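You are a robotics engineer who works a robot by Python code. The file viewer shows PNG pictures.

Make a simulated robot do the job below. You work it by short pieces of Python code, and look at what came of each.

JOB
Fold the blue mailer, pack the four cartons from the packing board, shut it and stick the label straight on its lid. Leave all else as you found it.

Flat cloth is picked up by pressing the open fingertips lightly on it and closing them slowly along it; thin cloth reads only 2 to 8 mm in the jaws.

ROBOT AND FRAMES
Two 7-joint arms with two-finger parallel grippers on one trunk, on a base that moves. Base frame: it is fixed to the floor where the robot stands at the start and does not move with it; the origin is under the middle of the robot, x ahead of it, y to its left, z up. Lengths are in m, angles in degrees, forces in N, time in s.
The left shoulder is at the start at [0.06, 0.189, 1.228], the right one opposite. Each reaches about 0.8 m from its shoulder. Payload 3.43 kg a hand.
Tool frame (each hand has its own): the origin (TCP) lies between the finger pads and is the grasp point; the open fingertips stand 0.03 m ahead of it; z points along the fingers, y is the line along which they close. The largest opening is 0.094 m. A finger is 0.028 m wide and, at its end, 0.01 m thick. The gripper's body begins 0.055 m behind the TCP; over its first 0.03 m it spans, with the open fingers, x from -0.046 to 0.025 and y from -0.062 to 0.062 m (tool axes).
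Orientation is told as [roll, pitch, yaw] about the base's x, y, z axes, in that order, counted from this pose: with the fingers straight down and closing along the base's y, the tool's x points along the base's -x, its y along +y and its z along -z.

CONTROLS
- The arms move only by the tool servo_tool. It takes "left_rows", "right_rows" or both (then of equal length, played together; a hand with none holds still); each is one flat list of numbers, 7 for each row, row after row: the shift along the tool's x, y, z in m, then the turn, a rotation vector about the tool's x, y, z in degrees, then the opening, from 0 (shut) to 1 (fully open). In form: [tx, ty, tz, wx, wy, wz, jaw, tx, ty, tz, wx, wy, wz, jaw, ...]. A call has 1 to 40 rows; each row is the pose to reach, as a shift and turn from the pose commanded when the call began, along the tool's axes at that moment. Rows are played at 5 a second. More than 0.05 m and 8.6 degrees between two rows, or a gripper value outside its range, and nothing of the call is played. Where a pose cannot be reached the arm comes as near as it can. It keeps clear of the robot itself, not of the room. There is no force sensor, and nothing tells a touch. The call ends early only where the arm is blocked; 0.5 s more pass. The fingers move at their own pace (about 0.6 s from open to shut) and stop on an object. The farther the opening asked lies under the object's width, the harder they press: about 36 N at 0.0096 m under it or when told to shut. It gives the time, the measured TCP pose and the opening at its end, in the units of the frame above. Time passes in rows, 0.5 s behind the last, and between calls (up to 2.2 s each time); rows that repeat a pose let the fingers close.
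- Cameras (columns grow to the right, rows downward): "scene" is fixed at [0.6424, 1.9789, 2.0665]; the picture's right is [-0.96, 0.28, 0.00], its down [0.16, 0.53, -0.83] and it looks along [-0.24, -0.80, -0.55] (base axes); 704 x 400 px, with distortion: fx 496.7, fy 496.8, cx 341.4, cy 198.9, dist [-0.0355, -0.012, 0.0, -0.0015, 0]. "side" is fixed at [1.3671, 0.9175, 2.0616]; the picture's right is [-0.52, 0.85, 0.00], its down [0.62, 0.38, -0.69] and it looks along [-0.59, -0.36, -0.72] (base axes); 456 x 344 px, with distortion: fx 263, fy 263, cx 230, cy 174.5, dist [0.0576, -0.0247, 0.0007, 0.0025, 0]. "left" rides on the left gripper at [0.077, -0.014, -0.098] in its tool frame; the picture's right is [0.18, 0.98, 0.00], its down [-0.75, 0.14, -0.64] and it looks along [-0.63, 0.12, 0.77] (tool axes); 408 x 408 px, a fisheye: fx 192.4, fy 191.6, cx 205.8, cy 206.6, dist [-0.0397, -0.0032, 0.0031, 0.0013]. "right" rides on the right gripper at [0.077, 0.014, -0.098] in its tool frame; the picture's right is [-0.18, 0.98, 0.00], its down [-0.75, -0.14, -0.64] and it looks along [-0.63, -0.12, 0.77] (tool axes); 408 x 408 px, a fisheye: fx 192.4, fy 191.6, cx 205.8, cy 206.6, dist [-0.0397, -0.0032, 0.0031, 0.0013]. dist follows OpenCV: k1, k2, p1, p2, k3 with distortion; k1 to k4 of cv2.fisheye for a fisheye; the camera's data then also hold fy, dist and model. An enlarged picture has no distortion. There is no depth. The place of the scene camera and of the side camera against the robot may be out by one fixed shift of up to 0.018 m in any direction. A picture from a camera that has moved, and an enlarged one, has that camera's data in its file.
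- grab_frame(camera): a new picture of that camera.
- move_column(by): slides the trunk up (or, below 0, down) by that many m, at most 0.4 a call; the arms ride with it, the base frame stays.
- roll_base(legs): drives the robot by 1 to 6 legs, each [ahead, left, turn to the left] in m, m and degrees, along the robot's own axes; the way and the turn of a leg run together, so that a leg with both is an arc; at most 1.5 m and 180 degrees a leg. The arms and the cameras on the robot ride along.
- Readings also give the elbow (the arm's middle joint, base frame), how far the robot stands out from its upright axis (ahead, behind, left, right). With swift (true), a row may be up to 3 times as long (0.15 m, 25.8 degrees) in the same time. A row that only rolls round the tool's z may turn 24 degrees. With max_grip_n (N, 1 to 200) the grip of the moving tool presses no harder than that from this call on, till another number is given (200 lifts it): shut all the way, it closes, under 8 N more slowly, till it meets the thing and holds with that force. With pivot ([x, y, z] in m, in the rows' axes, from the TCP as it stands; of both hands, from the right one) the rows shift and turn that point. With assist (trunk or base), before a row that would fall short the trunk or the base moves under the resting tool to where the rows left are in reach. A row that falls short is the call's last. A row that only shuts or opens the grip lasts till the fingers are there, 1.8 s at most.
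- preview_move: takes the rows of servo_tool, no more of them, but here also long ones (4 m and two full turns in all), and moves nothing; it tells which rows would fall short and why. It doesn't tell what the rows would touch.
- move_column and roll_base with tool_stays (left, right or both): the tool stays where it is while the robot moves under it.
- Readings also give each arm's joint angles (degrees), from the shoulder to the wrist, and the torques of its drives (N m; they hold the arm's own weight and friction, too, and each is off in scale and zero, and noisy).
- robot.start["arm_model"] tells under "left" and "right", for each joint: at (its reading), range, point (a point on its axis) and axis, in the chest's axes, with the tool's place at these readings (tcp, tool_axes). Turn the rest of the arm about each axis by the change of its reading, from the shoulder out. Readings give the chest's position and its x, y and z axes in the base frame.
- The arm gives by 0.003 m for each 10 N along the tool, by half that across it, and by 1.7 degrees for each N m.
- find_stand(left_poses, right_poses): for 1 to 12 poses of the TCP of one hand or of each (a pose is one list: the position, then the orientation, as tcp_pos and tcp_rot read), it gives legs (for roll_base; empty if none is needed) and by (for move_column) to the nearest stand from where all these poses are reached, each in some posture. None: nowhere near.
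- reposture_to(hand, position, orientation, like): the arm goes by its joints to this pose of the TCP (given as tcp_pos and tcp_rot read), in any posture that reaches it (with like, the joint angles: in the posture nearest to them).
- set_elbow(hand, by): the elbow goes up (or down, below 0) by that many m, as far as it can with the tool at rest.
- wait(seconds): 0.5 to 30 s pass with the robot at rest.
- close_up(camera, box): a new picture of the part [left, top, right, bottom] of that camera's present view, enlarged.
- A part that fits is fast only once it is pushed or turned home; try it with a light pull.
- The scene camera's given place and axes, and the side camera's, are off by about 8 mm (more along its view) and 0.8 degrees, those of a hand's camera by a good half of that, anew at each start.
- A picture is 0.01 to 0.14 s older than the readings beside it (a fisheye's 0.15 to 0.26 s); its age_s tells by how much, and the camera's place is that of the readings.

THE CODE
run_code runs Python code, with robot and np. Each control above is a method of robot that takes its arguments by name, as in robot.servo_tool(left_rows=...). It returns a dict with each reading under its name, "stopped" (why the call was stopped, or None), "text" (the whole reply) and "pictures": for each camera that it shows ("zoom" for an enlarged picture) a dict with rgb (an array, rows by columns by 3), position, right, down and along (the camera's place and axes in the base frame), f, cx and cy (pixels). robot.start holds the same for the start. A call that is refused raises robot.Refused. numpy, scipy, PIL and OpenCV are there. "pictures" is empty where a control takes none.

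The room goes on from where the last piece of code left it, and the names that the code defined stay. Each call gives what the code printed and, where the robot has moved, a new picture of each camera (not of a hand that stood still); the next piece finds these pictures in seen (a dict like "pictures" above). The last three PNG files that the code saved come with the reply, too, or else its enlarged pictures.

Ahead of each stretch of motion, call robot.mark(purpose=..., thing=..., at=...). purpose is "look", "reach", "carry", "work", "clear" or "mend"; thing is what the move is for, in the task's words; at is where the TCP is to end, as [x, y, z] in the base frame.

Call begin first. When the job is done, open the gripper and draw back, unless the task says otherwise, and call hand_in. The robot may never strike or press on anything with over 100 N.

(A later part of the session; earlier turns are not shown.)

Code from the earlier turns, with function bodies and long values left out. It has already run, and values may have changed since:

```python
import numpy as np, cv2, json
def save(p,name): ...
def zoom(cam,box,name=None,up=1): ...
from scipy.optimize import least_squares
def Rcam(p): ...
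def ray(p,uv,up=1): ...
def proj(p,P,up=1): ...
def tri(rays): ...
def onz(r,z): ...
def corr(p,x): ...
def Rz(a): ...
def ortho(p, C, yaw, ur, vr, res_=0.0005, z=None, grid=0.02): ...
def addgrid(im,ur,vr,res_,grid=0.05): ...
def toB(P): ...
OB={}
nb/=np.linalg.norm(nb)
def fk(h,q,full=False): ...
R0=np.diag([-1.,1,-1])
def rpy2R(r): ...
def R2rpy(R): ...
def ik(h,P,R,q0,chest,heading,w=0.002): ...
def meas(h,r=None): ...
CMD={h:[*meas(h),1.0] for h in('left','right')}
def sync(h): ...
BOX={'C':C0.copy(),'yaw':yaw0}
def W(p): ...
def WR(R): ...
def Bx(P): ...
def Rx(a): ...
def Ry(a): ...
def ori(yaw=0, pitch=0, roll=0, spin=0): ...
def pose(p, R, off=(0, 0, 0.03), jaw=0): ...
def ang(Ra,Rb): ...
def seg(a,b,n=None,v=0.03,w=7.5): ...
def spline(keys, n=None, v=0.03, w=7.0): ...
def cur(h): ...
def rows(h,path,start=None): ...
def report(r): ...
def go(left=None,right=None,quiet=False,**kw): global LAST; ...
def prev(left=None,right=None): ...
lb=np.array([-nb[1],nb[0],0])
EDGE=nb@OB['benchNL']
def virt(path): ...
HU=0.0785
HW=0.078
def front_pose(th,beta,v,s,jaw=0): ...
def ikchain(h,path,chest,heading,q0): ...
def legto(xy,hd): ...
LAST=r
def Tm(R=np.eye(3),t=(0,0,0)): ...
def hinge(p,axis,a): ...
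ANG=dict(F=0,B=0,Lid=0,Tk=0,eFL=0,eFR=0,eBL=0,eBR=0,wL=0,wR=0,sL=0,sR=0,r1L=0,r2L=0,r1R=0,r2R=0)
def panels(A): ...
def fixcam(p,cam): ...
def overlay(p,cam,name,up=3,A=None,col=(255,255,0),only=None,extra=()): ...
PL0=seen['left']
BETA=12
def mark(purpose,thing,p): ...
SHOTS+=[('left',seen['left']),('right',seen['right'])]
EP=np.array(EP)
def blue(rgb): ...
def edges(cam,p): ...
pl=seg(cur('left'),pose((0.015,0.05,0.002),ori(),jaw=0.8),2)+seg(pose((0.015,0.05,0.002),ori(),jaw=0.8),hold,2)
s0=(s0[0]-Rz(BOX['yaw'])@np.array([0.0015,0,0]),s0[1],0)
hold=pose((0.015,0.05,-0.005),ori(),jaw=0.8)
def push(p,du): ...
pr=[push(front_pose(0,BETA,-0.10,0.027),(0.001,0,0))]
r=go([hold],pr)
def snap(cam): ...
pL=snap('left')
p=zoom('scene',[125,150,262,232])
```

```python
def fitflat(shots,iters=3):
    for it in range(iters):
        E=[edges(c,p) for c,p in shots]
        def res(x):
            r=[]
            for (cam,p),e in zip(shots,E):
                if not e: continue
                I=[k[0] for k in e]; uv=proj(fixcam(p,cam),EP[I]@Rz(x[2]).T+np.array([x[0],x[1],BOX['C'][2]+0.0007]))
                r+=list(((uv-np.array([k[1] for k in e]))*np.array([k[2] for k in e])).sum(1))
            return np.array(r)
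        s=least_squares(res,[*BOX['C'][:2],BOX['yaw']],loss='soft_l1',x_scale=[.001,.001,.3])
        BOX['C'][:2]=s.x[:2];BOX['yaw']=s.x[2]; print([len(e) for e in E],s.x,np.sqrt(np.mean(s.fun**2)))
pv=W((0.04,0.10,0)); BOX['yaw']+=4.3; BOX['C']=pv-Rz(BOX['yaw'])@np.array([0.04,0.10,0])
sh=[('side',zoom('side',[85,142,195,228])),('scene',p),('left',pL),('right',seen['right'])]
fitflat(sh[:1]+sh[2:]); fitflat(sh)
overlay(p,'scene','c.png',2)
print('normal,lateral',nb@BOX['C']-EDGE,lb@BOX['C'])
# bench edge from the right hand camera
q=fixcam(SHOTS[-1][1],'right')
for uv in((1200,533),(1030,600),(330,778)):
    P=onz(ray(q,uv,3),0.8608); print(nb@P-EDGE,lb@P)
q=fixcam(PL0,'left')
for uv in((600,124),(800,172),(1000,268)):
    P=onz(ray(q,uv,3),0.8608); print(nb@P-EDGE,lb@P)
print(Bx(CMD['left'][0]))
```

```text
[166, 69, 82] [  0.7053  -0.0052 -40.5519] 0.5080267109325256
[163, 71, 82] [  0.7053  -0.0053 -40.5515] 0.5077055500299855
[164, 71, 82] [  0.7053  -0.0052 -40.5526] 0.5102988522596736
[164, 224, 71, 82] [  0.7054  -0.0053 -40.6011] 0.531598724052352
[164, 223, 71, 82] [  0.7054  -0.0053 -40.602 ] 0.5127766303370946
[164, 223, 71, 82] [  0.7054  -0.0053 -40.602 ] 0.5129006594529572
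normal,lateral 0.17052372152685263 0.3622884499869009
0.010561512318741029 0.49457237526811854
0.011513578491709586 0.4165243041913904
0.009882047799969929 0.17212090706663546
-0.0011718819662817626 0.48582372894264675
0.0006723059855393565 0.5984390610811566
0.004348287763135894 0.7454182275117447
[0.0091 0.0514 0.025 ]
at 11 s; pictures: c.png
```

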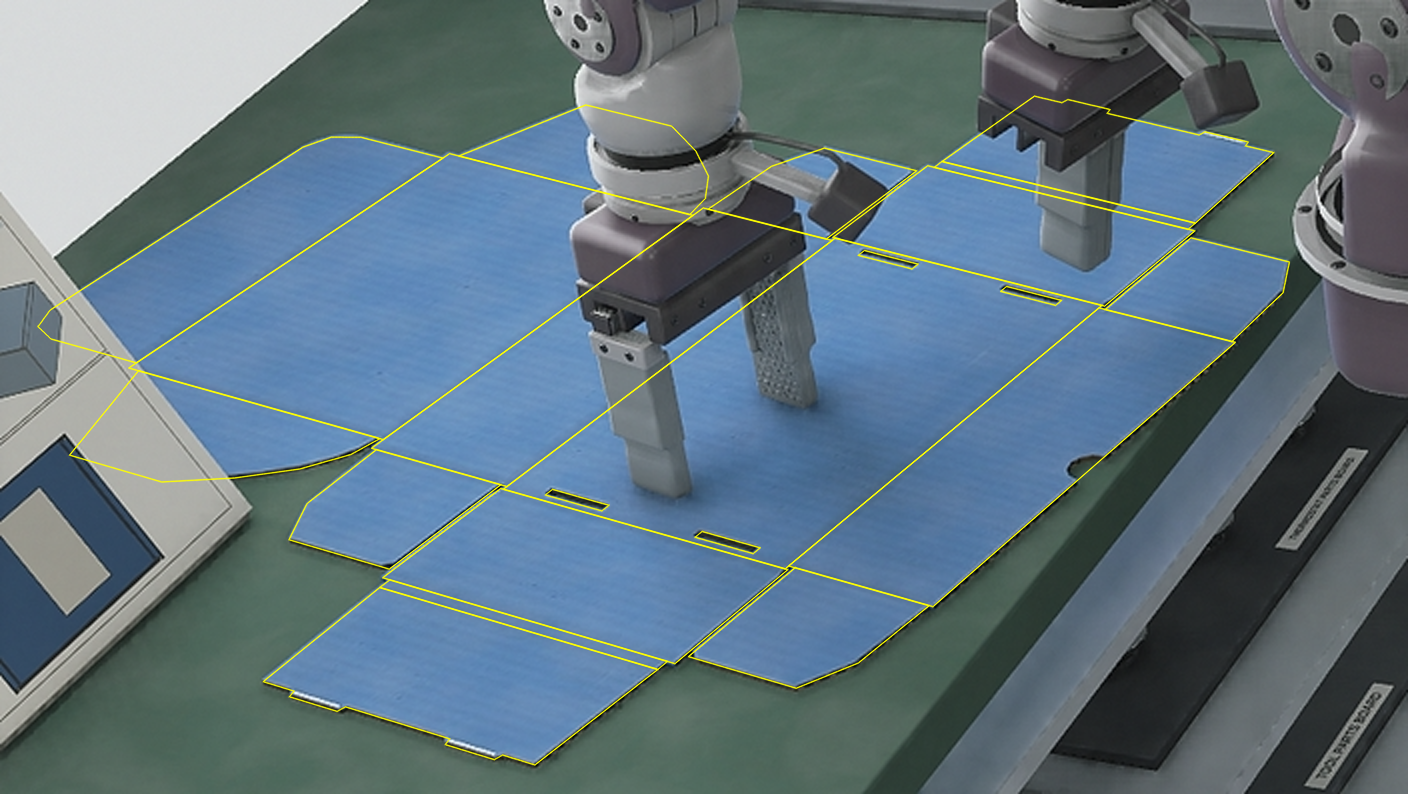

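```python
GAP=0.094
def oriF(beta): return Ry(-beta)@Rz(90)@R0
def front2(th,beta,v,s,jaw=1.0,i_=0):
    a=np.radians(th); d=np.array([-np.cos(a),0,np.sin(a)]); n=np.array([-np.sin(a),0,-np.cos(a)])
    H=np.array([-HU+i_,v,-0.0015]); R=oriF(beta)
    if th<90-beta: return pose(H+d*HW+n*0.0015,R,(0,jaw*GAP/2,0.03-s),jaw)
    return pose(H+d*(HW-s)+n*0.0015,R,(0,jaw*GAP/2,0.03),jaw)
BOX0={'C':BOX['C'].copy(),'yaw':BOX['yaw']}
dr=-nb*0.021-lb*0.004
BOX['C']=BOX0['C']+dr
Ld=(CMD['left'][0]+dr-np.array([0,0,0.001]),CMD['left'][1],0.8)
for b in(15,20,25,30):
    pre=front2(0,b,-0.09,0.018,i_=-0.007)
    mid=push(front2(0,b*0.6,-0.095,0.0,i_=-0.008),(0,0,0.022))
    pr=spline([cur('right'),mid,pre],w=8)
    sw=[front2(th,b,-0.09,0.02) for th in(0,20,40,60,80,100,115,125)]
    print(b,len(pr),prev(seg(cur('left'),Ld,6),pr+sw))
```

```text
15 14 every row is in reach
20 14 every row is in reach
25 14 every row is in reach
30 14 every row is in reach
at 11 s; pictures: scene, side
```

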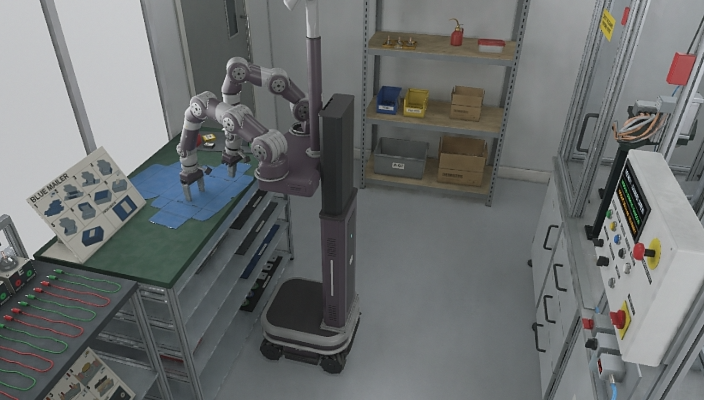

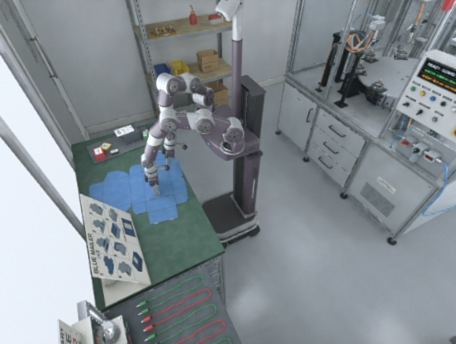

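```python
BETA=30; VF=-0.09
pre=front2(0,BETA,VF,0.020,i_=-0.005)
k1=pose((-0.160,-0.095,0.03),Ry(-16)@Rz(55)@R0,(0,0.7*GAP/2,0.03),0.7)
k2=pose((-0.165,VF,-0.006),oriF(27),(0,GAP/2,0.03),1.0)
pr=spline([cur('right'),k1,k2,pre],w=7.5,v=0.02)
pl=seg(cur('left'),Ld,6)
print(len(pr),prev(pl,pr))
for (q,ep,er) in ikchain('right',pr[::3]+[pre],np.array(LAST['chest position']),-32,LAST['right_joint angles']): print(np.round(q),round(ep,4))
mark('mend','blue mailer: draw the front wall over the bench edge',Ld)
r=go(pl,pr)
```

```text
15 every row is in reach
[-28.  38.  20. 122.  42. -12.  -9.] 0.0
[-30.  35.  25. 127.  30. -19. -14.] 0.0
[-32.  36.  26. 130.  25. -25. -26.] 0.0
[-37.  39.  26. 131.  27. -31. -43.] 0.0
[-43.  44.  26. 129.  32. -39. -60.] 0.0
[-43.  50.  27. 124.  33. -46. -67.] 0.0
left tip(B) [ 0.0118  0.0499 -0.001 ] err mm [ 2.6 -1.5  5. ] deg 0.3 gap 0.0751 q [-16.9, 59.0, 9.9, 88.3, -0.2, 22.5, 4.8] tq [-0.85, -8.47, -4.15, 1.03, 0.24, 0.64, -0.23]
right tip(B) [-0.11   -0.0909  0.0035] err mm [ 0.8 -0.8  0.3] deg 0.2 gap 0.0922 q [-43.1, 48.1, 28.7, 124.1, 33.4, -45.8, -67.0] tq [-0.34, -11.57, -4.77, 1.44, 0.15, -0.59, 0.04]
t 14.1 stopped None chest [0.2896, 0.2314, 1.2294] [0.2876, 0.2308, -32.0]
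at 14 s; pictures: scene, right, left, side
```

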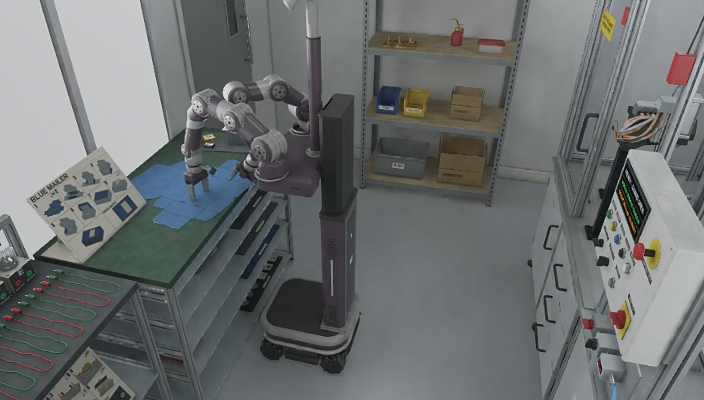

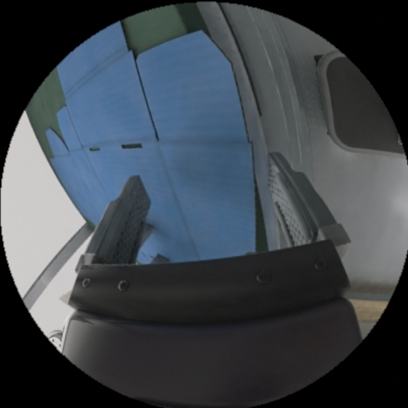

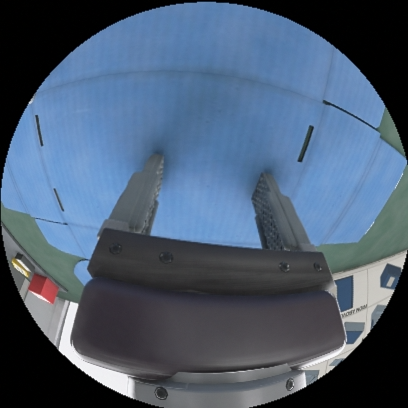

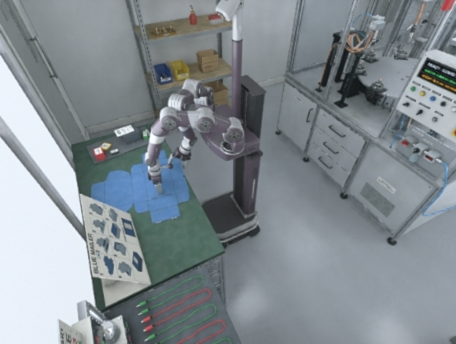

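```python
p=zoom('scene',[125,150,262,232]); pd=zoom('side',[85,142,195,228])
overlay(seen['right'],'right','a.png')
tgt=BOX['C'].copy()
BOX['C']=BOX0['C']+dr*0.4
sh=[('side',pd),('scene',p),('left',seen['left']),('right',seen['right'])]
fitflat(sh[:1]+sh[2:]); fitflat(sh)
print('normal,lateral',nb@BOX['C']-EDGE,lb@BOX['C'],'moved',nb@(BOX['C']-BOX0['C']))
overlay(p,'scene','c.png',2);overlay(seen['right'],'right','b.png')
```

```text
[190, 74, 58] [  0.6945  -0.0016 -40.301 ] 0.807377466329718
[187, 73, 56] [  0.6945  -0.0015 -40.2967] 0.8477734108197972
[187, 73, 56] [  0.6945  -0.0015 -40.2968] 0.8478911351107347
[187, 177, 73, 56] [  0.6951  -0.0015 -40.3223] 0.7811774935282364
[188, 178, 73, 55] [  0.6951  -0.0015 -40.3206] 0.7902125155351758
[188, 178, 73, 55] [  0.6951  -0.0015 -40.3206] 0.78979196548337
normal,lateral 0.15972532746928442 0.3602350489141505 moved -0.010798394057568198
at 14 s; pictures: a.png, c.png, b.png
```

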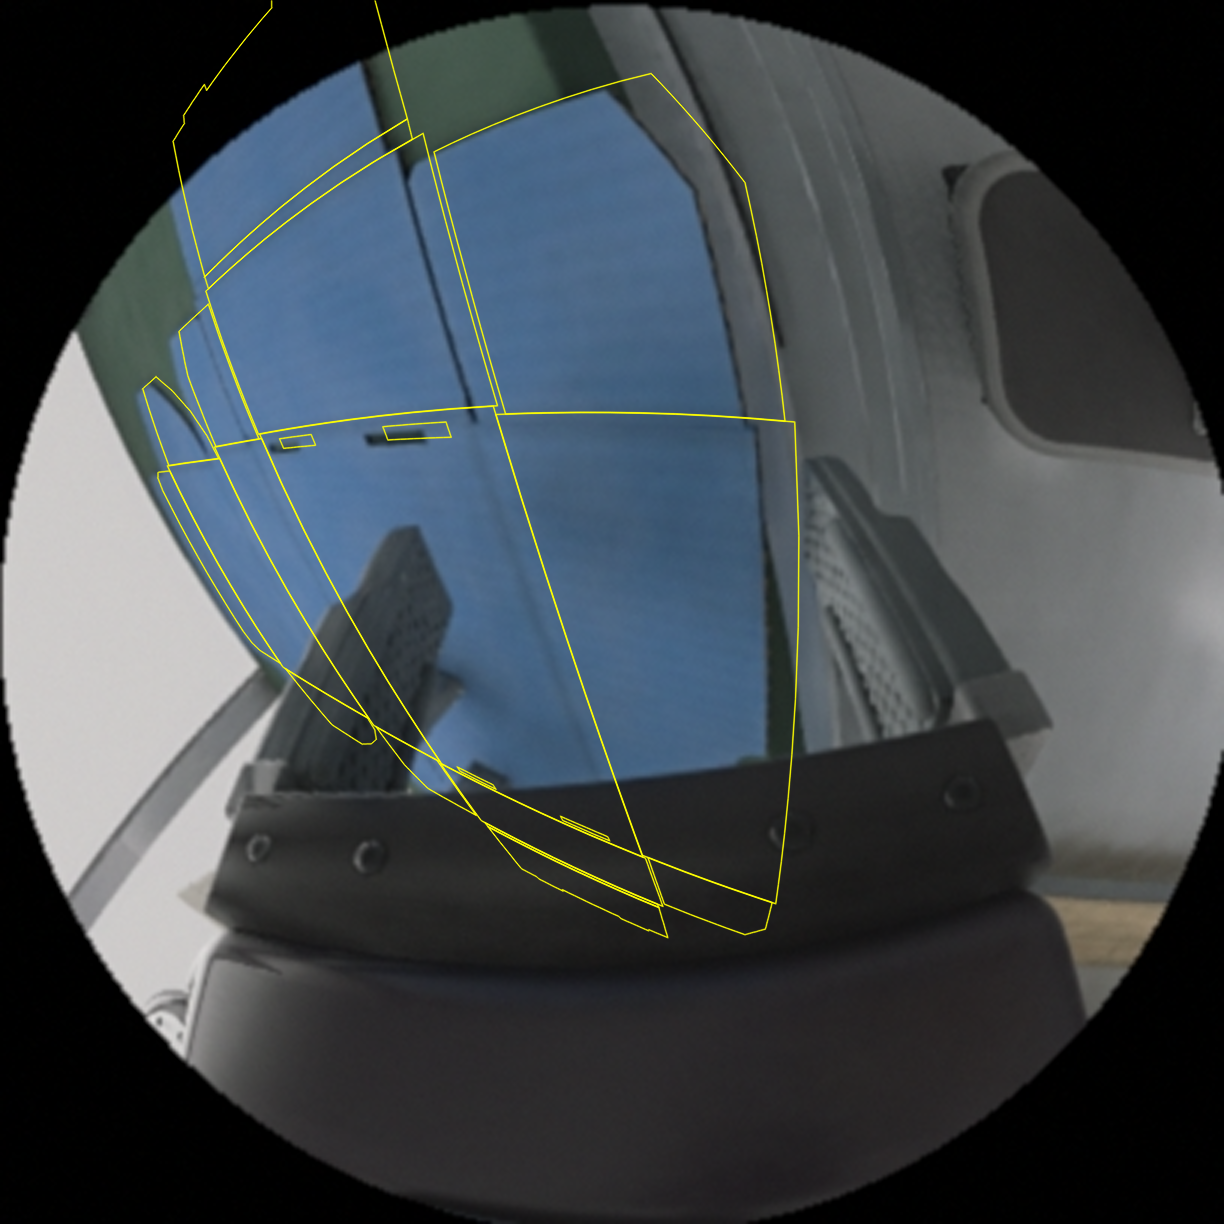

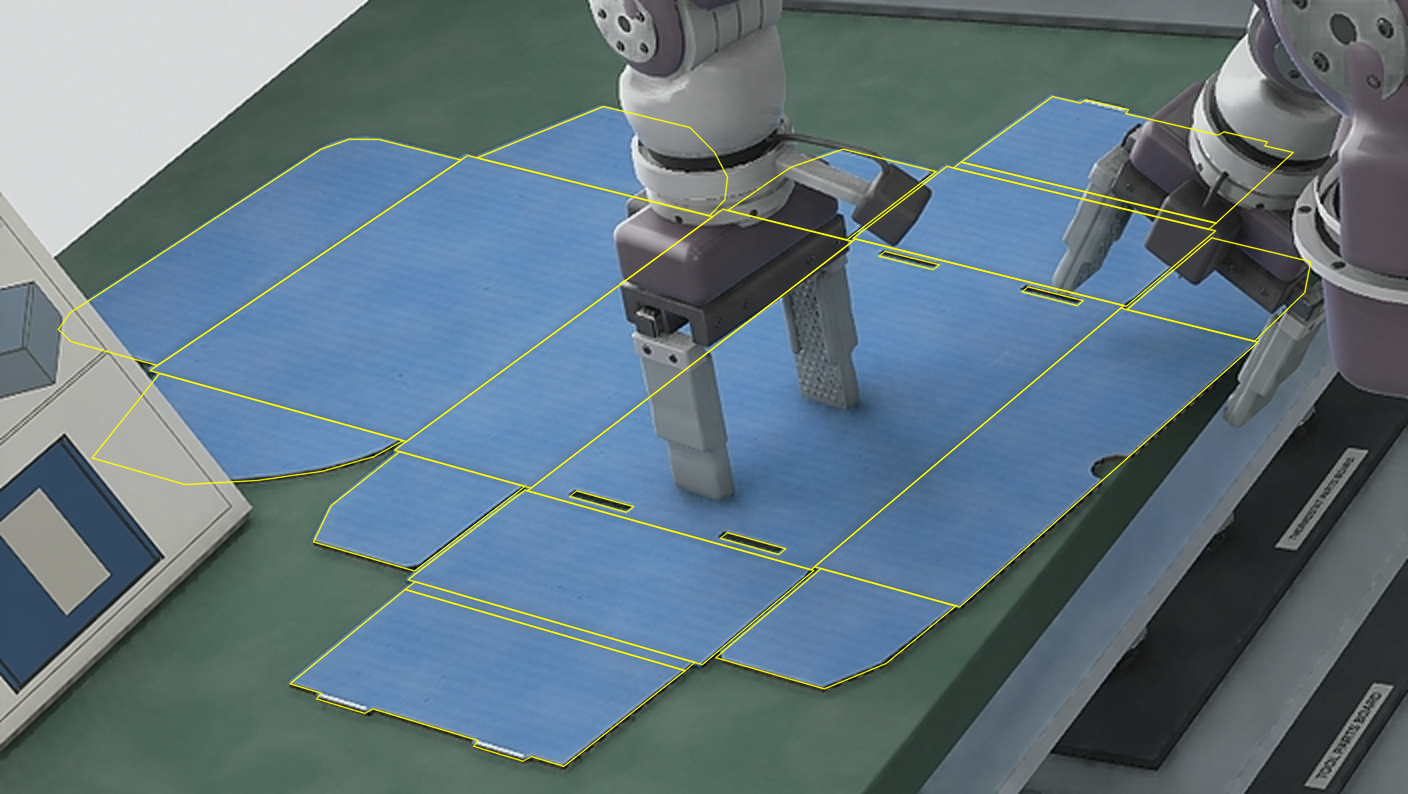

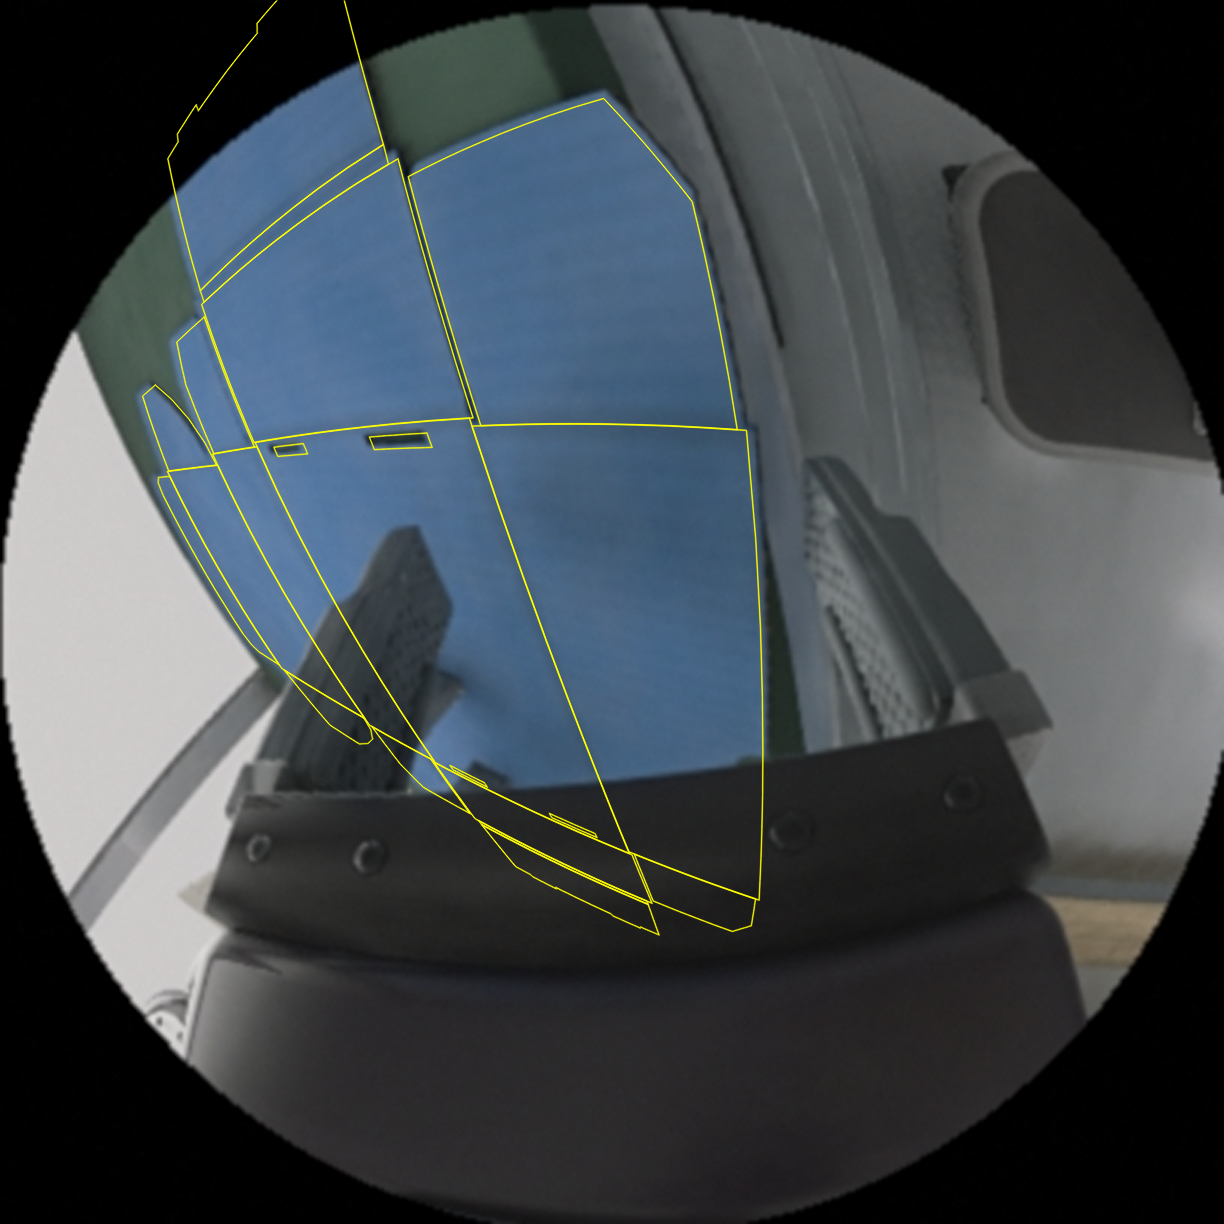

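```python
VF=-0.10
hp=Bx(CMD['left'][0]); print(hp)
hold=(W((hp[0]+0.0015,hp[1],0.03-0.009)),CMD['left'][1],0.8)
pr=[front2(0,BETA,VF,0.020,i_=-0.005),front2(0,BETA,VF,0.018,i_=-0.001)]
for th in(3,9,16,23,29,35):
    pr.append(front2(th,BETA,VF,np.interp(th,[0,15,60],[0.018,0.019,0.025])))
mark('work','blue mailer: fold the front wall up',front2(110,BETA,VF,0.022))
r=go(seg(cur('left'),hold,2),pr)
p=zoom('scene',[150,140,270,225]); overlay(p,'scene','c.png',2,A={**ANG,'F':35})
```

```text
[-0.0005  0.0479  0.024 ]
left tip(B) [0.0033 0.0458 0.    ] err mm [ 2.1 -2.1  9. ] deg 0.5 gap 0.0751 q [-16.9, 59.5, 9.6, 87.6, -0.1, 22.9, 5.1] tq [-1.27, -6.76, -2.51, 1.41, 0.07, 0.07, -0.62]
right tip(B) [-0.0959 -0.103   0.0475] err mm [-4.  -2.9  0.9] deg 0.5 gap 0.093 q [-36.4, 40.1, 24.7, 129.2, 32.5, -40.6, -75.3] tq [0.14, -13.67, -8.62, -2.22, 0.13, -1.85, 0.09]
t 16.1 stopped None chest [0.2878, 0.2322, 1.2269] [0.2876, 0.2307, -32.0]
at 16 s; pictures: scene, right, side, c.png
```

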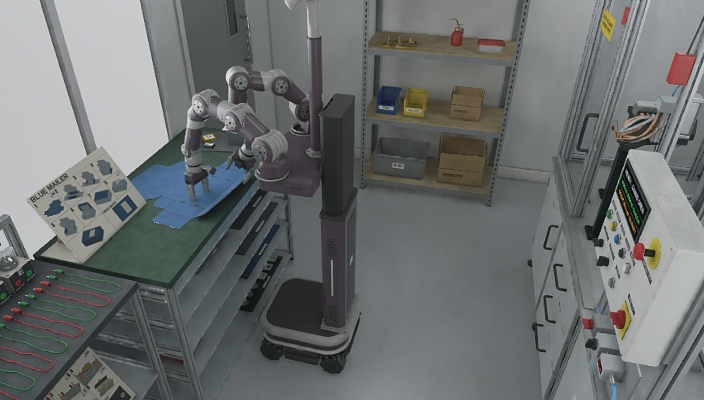

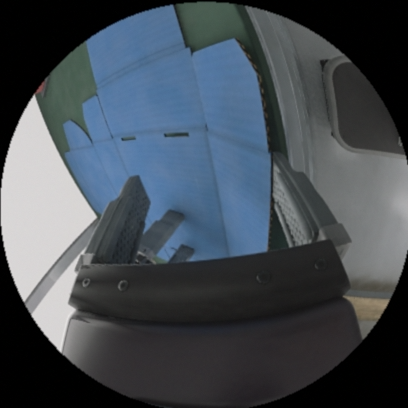

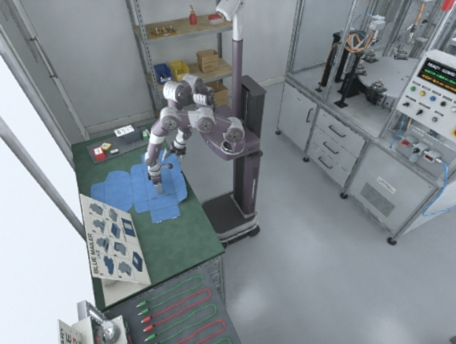

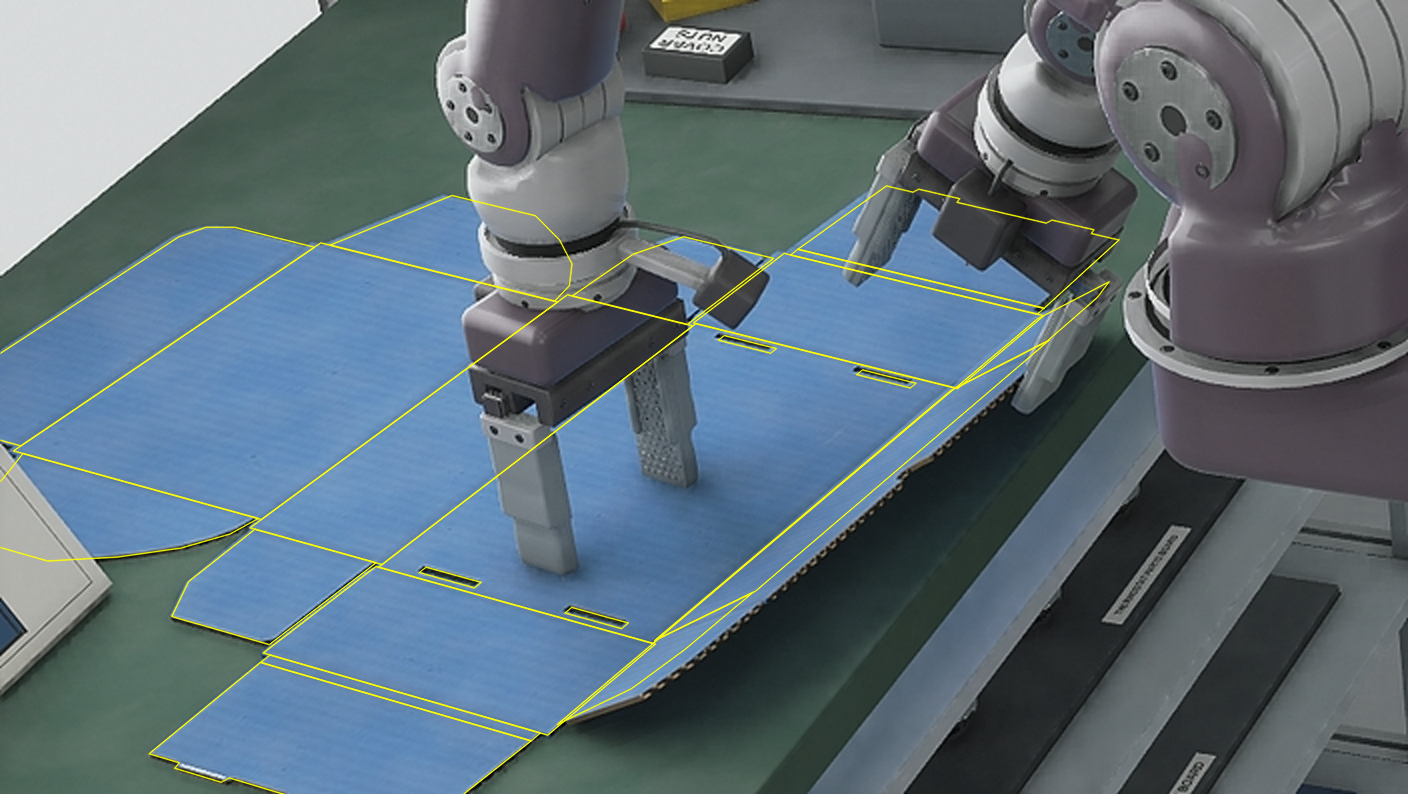

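```python
overlay(seen['right'],'right','a.png',A={**ANG,'F':28})
p=zoom('right',[235,120,345,260],'b.png',2)
p=zoom('scene',[225,160,265,195],'c.png',2)
```

```text
at 16 s; pictures: a.png, b.png, c.png
```

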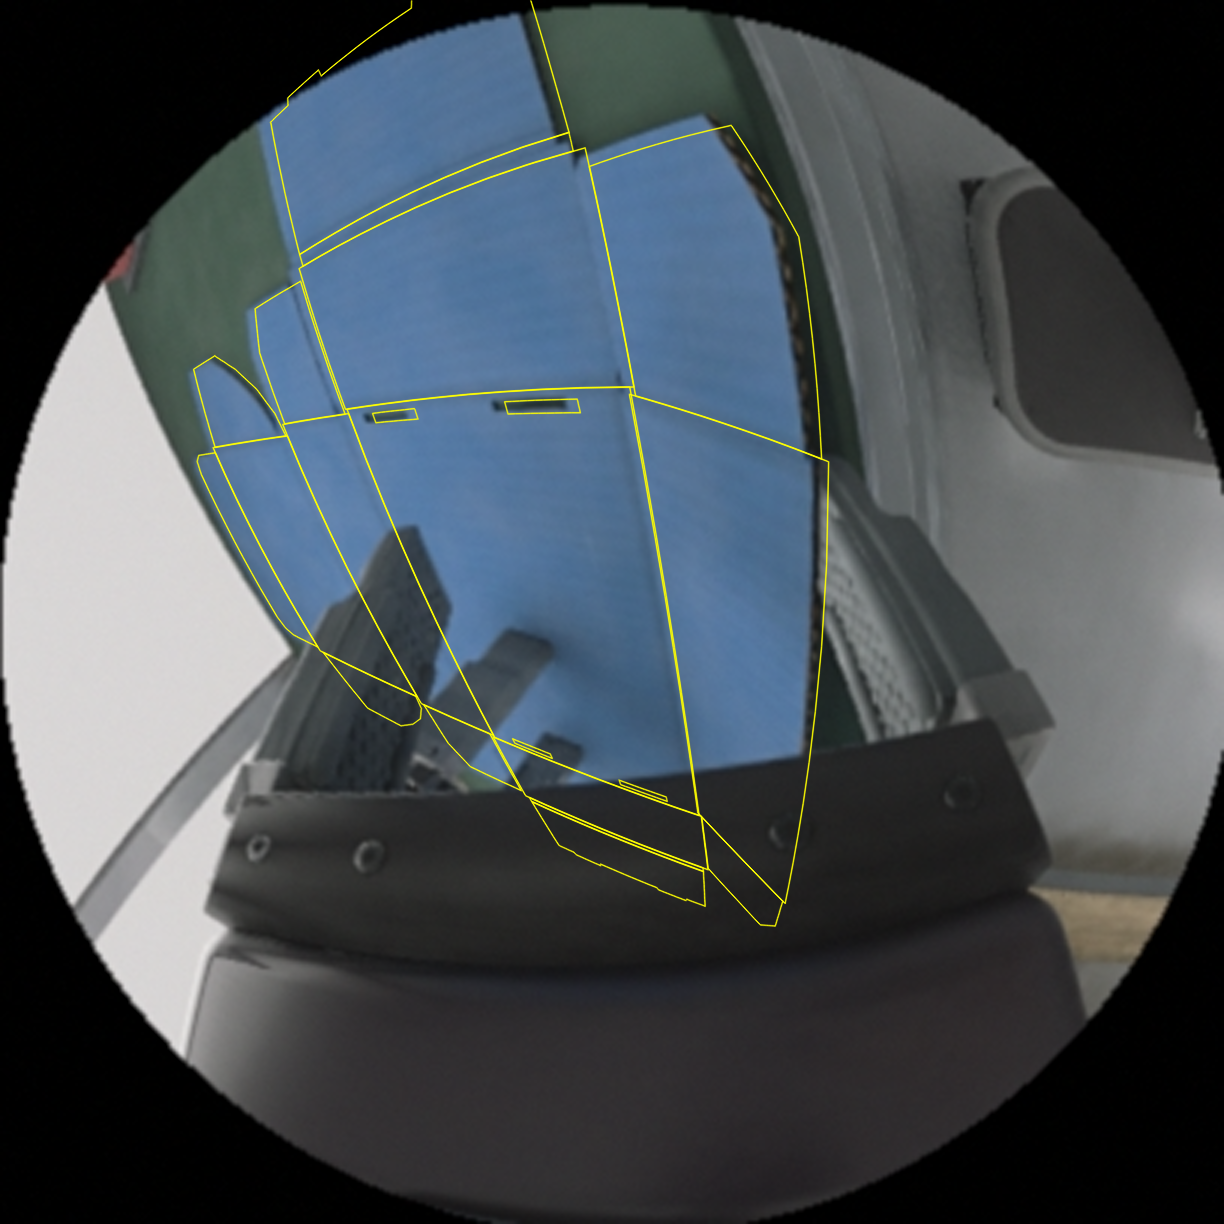

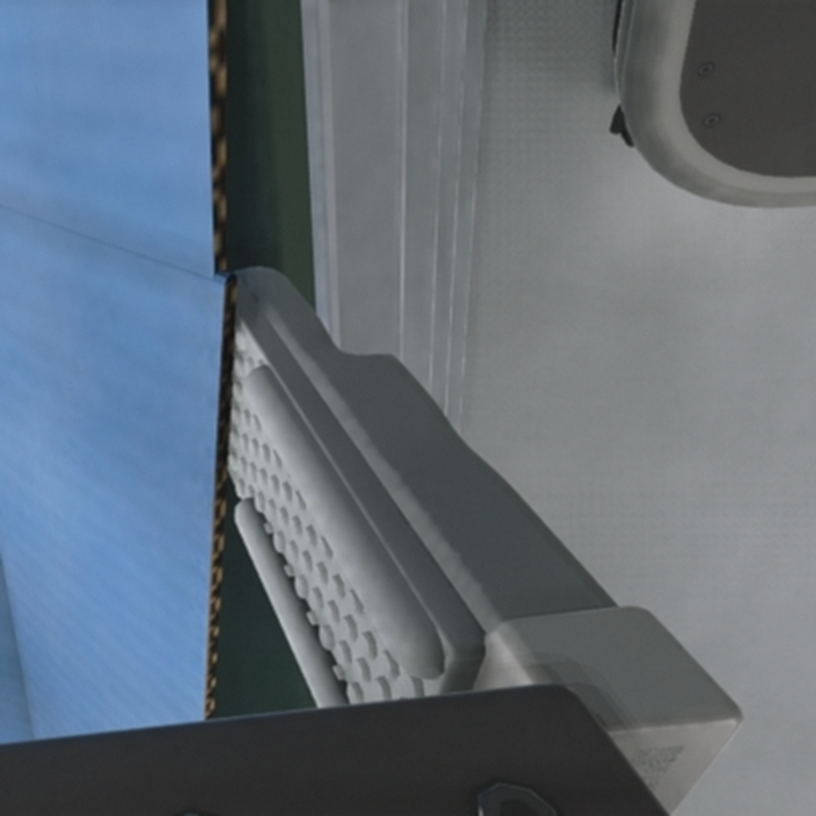

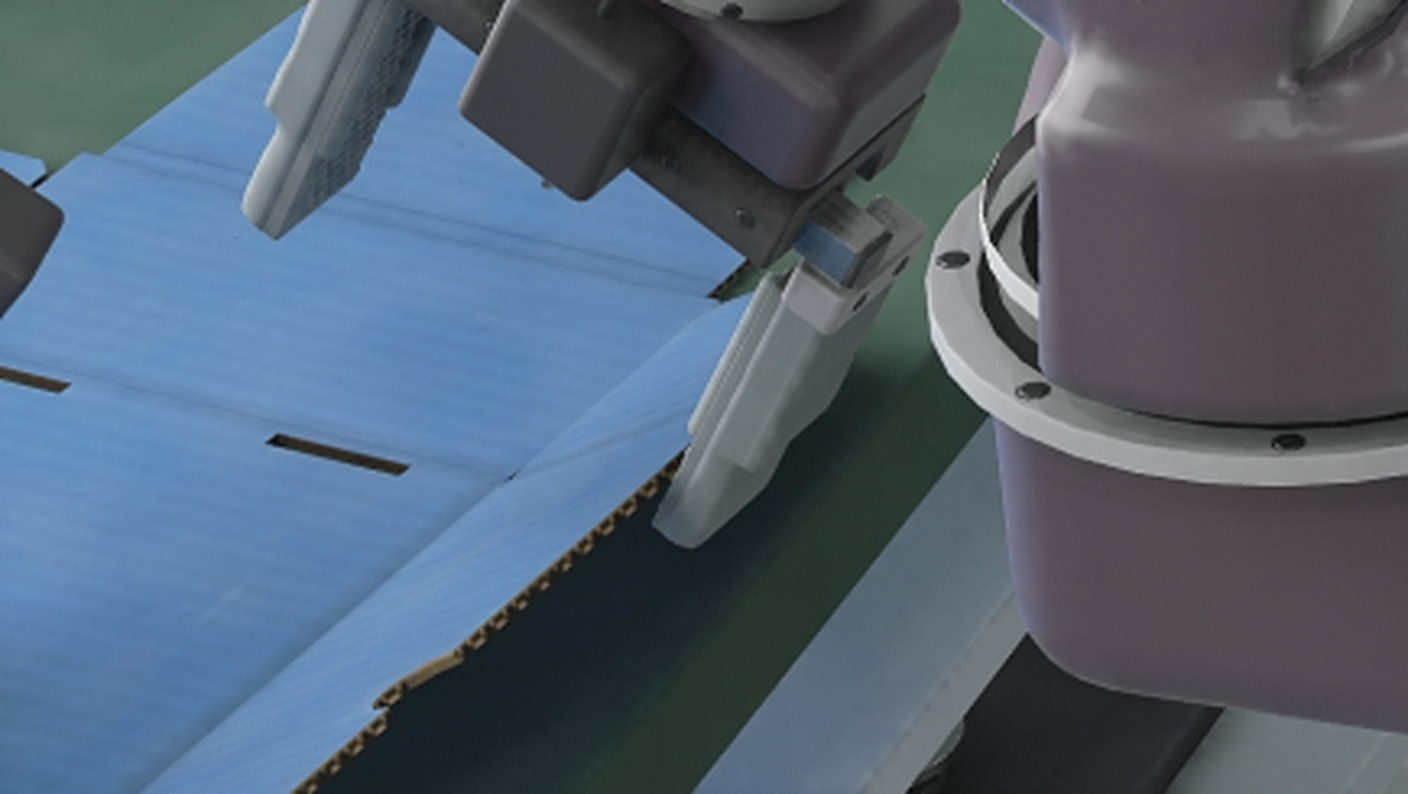

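```python
pr=[]
for th in(38,46,55,64,73,82,91,99,106,112):
    pr.append(front2(th,BETA,VF,np.interp(th,[38,55,90],[0.025,0.027,0.021]),i_=0.003))
print(prev(None,pr))
r=go(None,pr)
p=zoom('scene',[150,140,270,225]); overlay(p,'scene','c.png',2,A={**ANG,'F':112})
overlay(r['pictures']['right'] if 'right' in r['pictures'] else snap('right'),'right','a.png',A={**ANG,'F':112})
```

```text
every row is in reach
left tip(B) [ 0.0048  0.0452 -0.0006] err mm [ 3.5 -2.7  8.4] deg 0.6 gap 0.0751 q [-16.9, 59.5, 9.6, 87.6, -0.1, 22.9, 5.0] tq [-0.26, -5.92, -2.14, 2.15, -0.09, 0.5, -0.49]
right tip(B) [-0.0183 -0.1005  0.0764] err mm [-3.3 -0.6  1.1] deg 0.4 gap 0.0925 q [-25.4, 39.0, 16.0, 123.9, 34.8, -28.6, -91.2] tq [0.75, -12.3, -7.05, -2.2, -0.12, -1.2, 0.09]
t 18.3 stopped None chest [0.2887, 0.2326, 1.2285] [0.2876, 0.2308, -32.0]
at 18 s; pictures: scene, right, side, c.png, a.png
```

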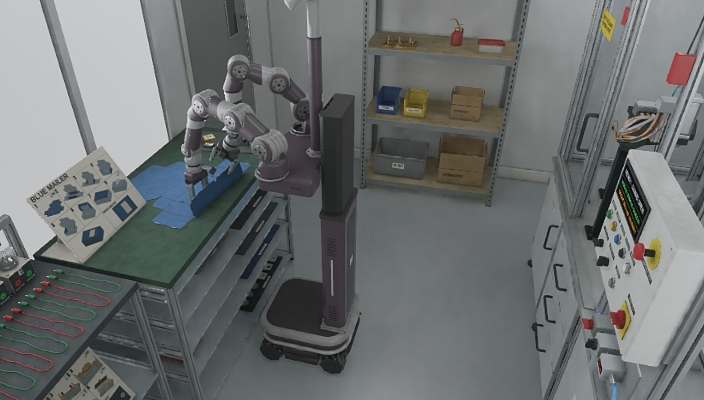

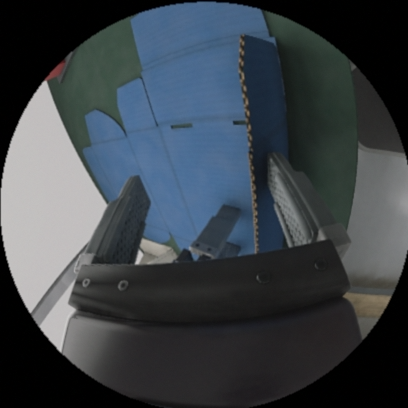

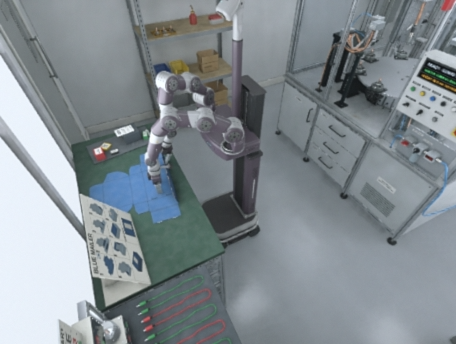

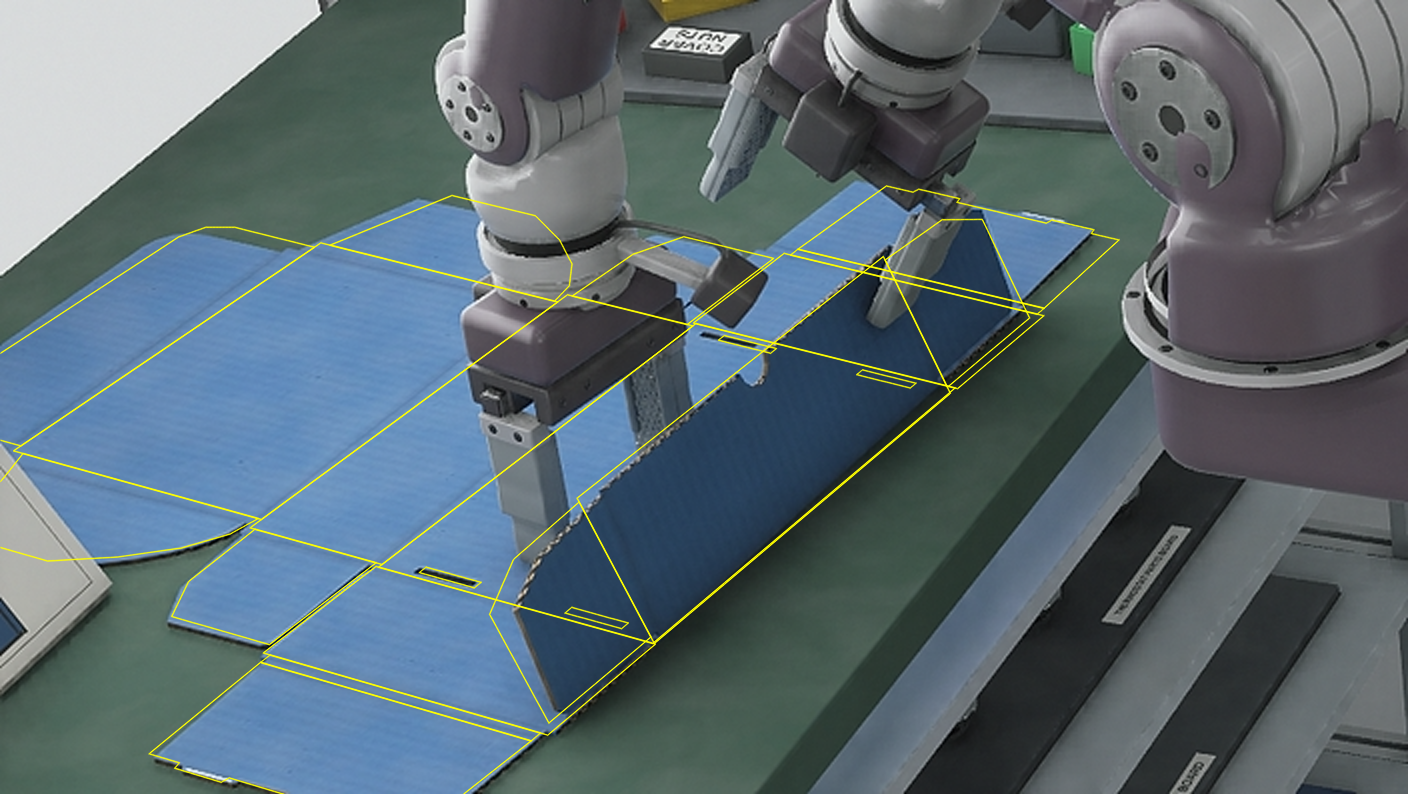

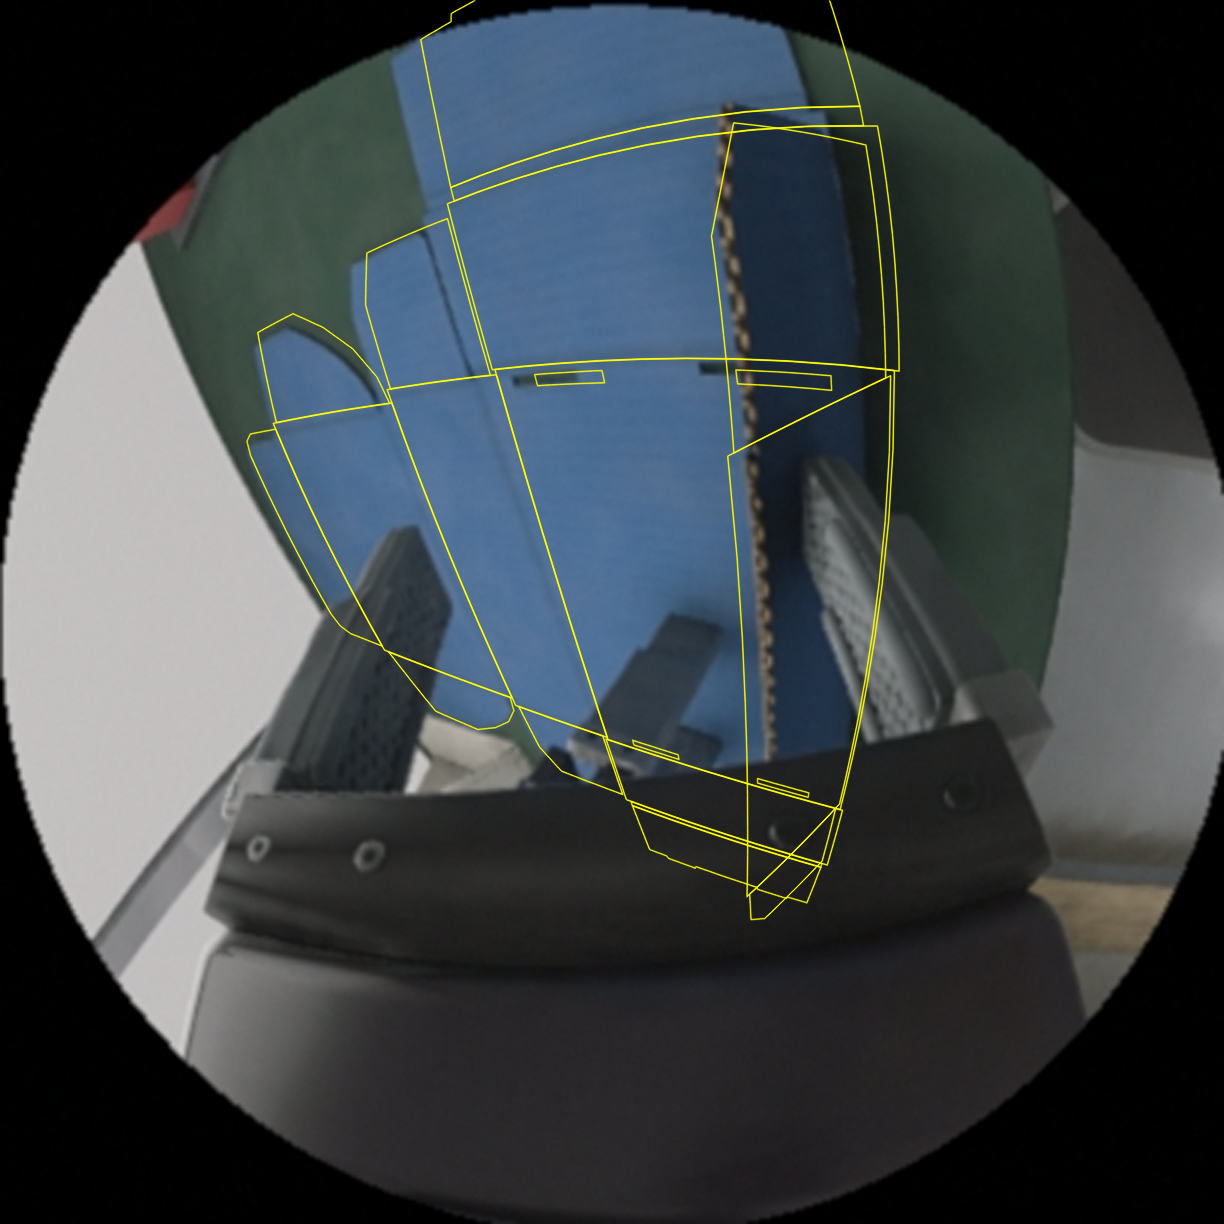

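```python
def mpt(A,name,uv,w=0):
    return (panels(A)[name][1]@np.array([uv[0],uv[1],w,1]))[:3]
def fitpts(obs,free,posefree=True,apply=True,tie={}):
    # obs: (picture, cam, up, [(panel,(u,v),(px,py)),...])
    def unpack(x):
        A=dict(ANG); A.update({k:x[3+i] for i,k in enumerate(free)}); A.update({k:A[v] for k,v in tie.items()}); return A
    def res(x):
        A=unpack(x); Pn=panels(A); r=[]
        for p,cam,up,lst in obs:
            q=fixcam(p,cam)
            for it in lst:
                n,uv,px=it[:3]; w=it[3] if len(it)>3 else 0
                P=Rz(x[2])@(Pn[n][1]@np.array([uv[0],uv[1],w,1]))[:3]+np.array([x[0],x[1],BOX['C'][2]])
                sc=np.linalg.norm(P-q['position'])/(q['f']*up)*1000
                r+=list((proj(q,P,up)[0]-np.array(px))*sc)
        k=0.02 if posefree else 100
        r+=list((x[:2]-BOX['C'][:2])*1000*k)+[(x[2]-BOX['yaw'])*k]+[0.005*(x[3+i]-ANG[f]) for i,f in enumerate(free)]
        return np.array(r)
    s=least_squares(res,[*BOX['C'][:2],BOX['yaw']]+[ANG[k] for k in free],loss='soft_l1',x_scale=[.001,.001,.3]+[1]*len(free))
    print('pose',s.x[:3],{k:round(s.x[3+i],1) for i,k in enumerate(free)},'res mm',np.round(s.fun[:-3-len(free)],1))
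    if apply:
        BOX['C'][:2]=s.x[:2];BOX['yaw']=s.x[2];ANG.update(unpack(s.x))
ANG['F']=100
pR=seen['right']
fitpts([(p,'scene',2,[('base',(HU,.12),(374,567)),('base',(.042,.116),(445,578)),('base',(.042,-.116),(730,339)),('iR',(-.073,-.283),(1092,230)),('iR',(.073,-.283),(857,181)),('wR',(.28,-.181),(419,199)),('F',(-.156,-.12),(887,248)),('F',(-.156,.12),(600,487)),('eFL',(-.139,.194),(516,605))]),
 (pR,'right',3,[('base',(.042,-.116),(545,380)),('base',(HU+.002,-.12),(474,375)),('eFR',(-.139,-.194),(722,105)),('F',(-.156,-.12),(746,452))])],['F'])
print('normal,lateral',nb@BOX['C']-EDGE,lb@BOX['C'])
wt=W((.28,.181,0)); print('left wing tip',nb@wt,lb@wt,' board',nb@OB['ib_BR'],lb@OB['ib_BR'],nb@OB['ib_TR'],lb@OB['ib_TR'])
overlay(p,'scene','c.png',2)
```

```text
pose [  0.6998  -0.0068 -38.2364] {'F': np.float64(99.7)} res mm [ 0.3 -1.2 -0.4 -0.9 -1.1  0.4  1.  -0.  -0.1 -0.1  0.5 -0.7  3.  -0.9  1.6  2.  -0.3  1.7  0.1  0.1  0.4  2.6 -1.4  0.6 -1.6  0.2]
normal,lateral 0.16653566278225557 0.3581211105599981
left wing tip 0.9009756275103058 0.5041682288767138  board 0.7969349376315167 0.5204741074970215 0.9478768143855646 0.5147438653210814
at 18 s; pictures: c.png
```

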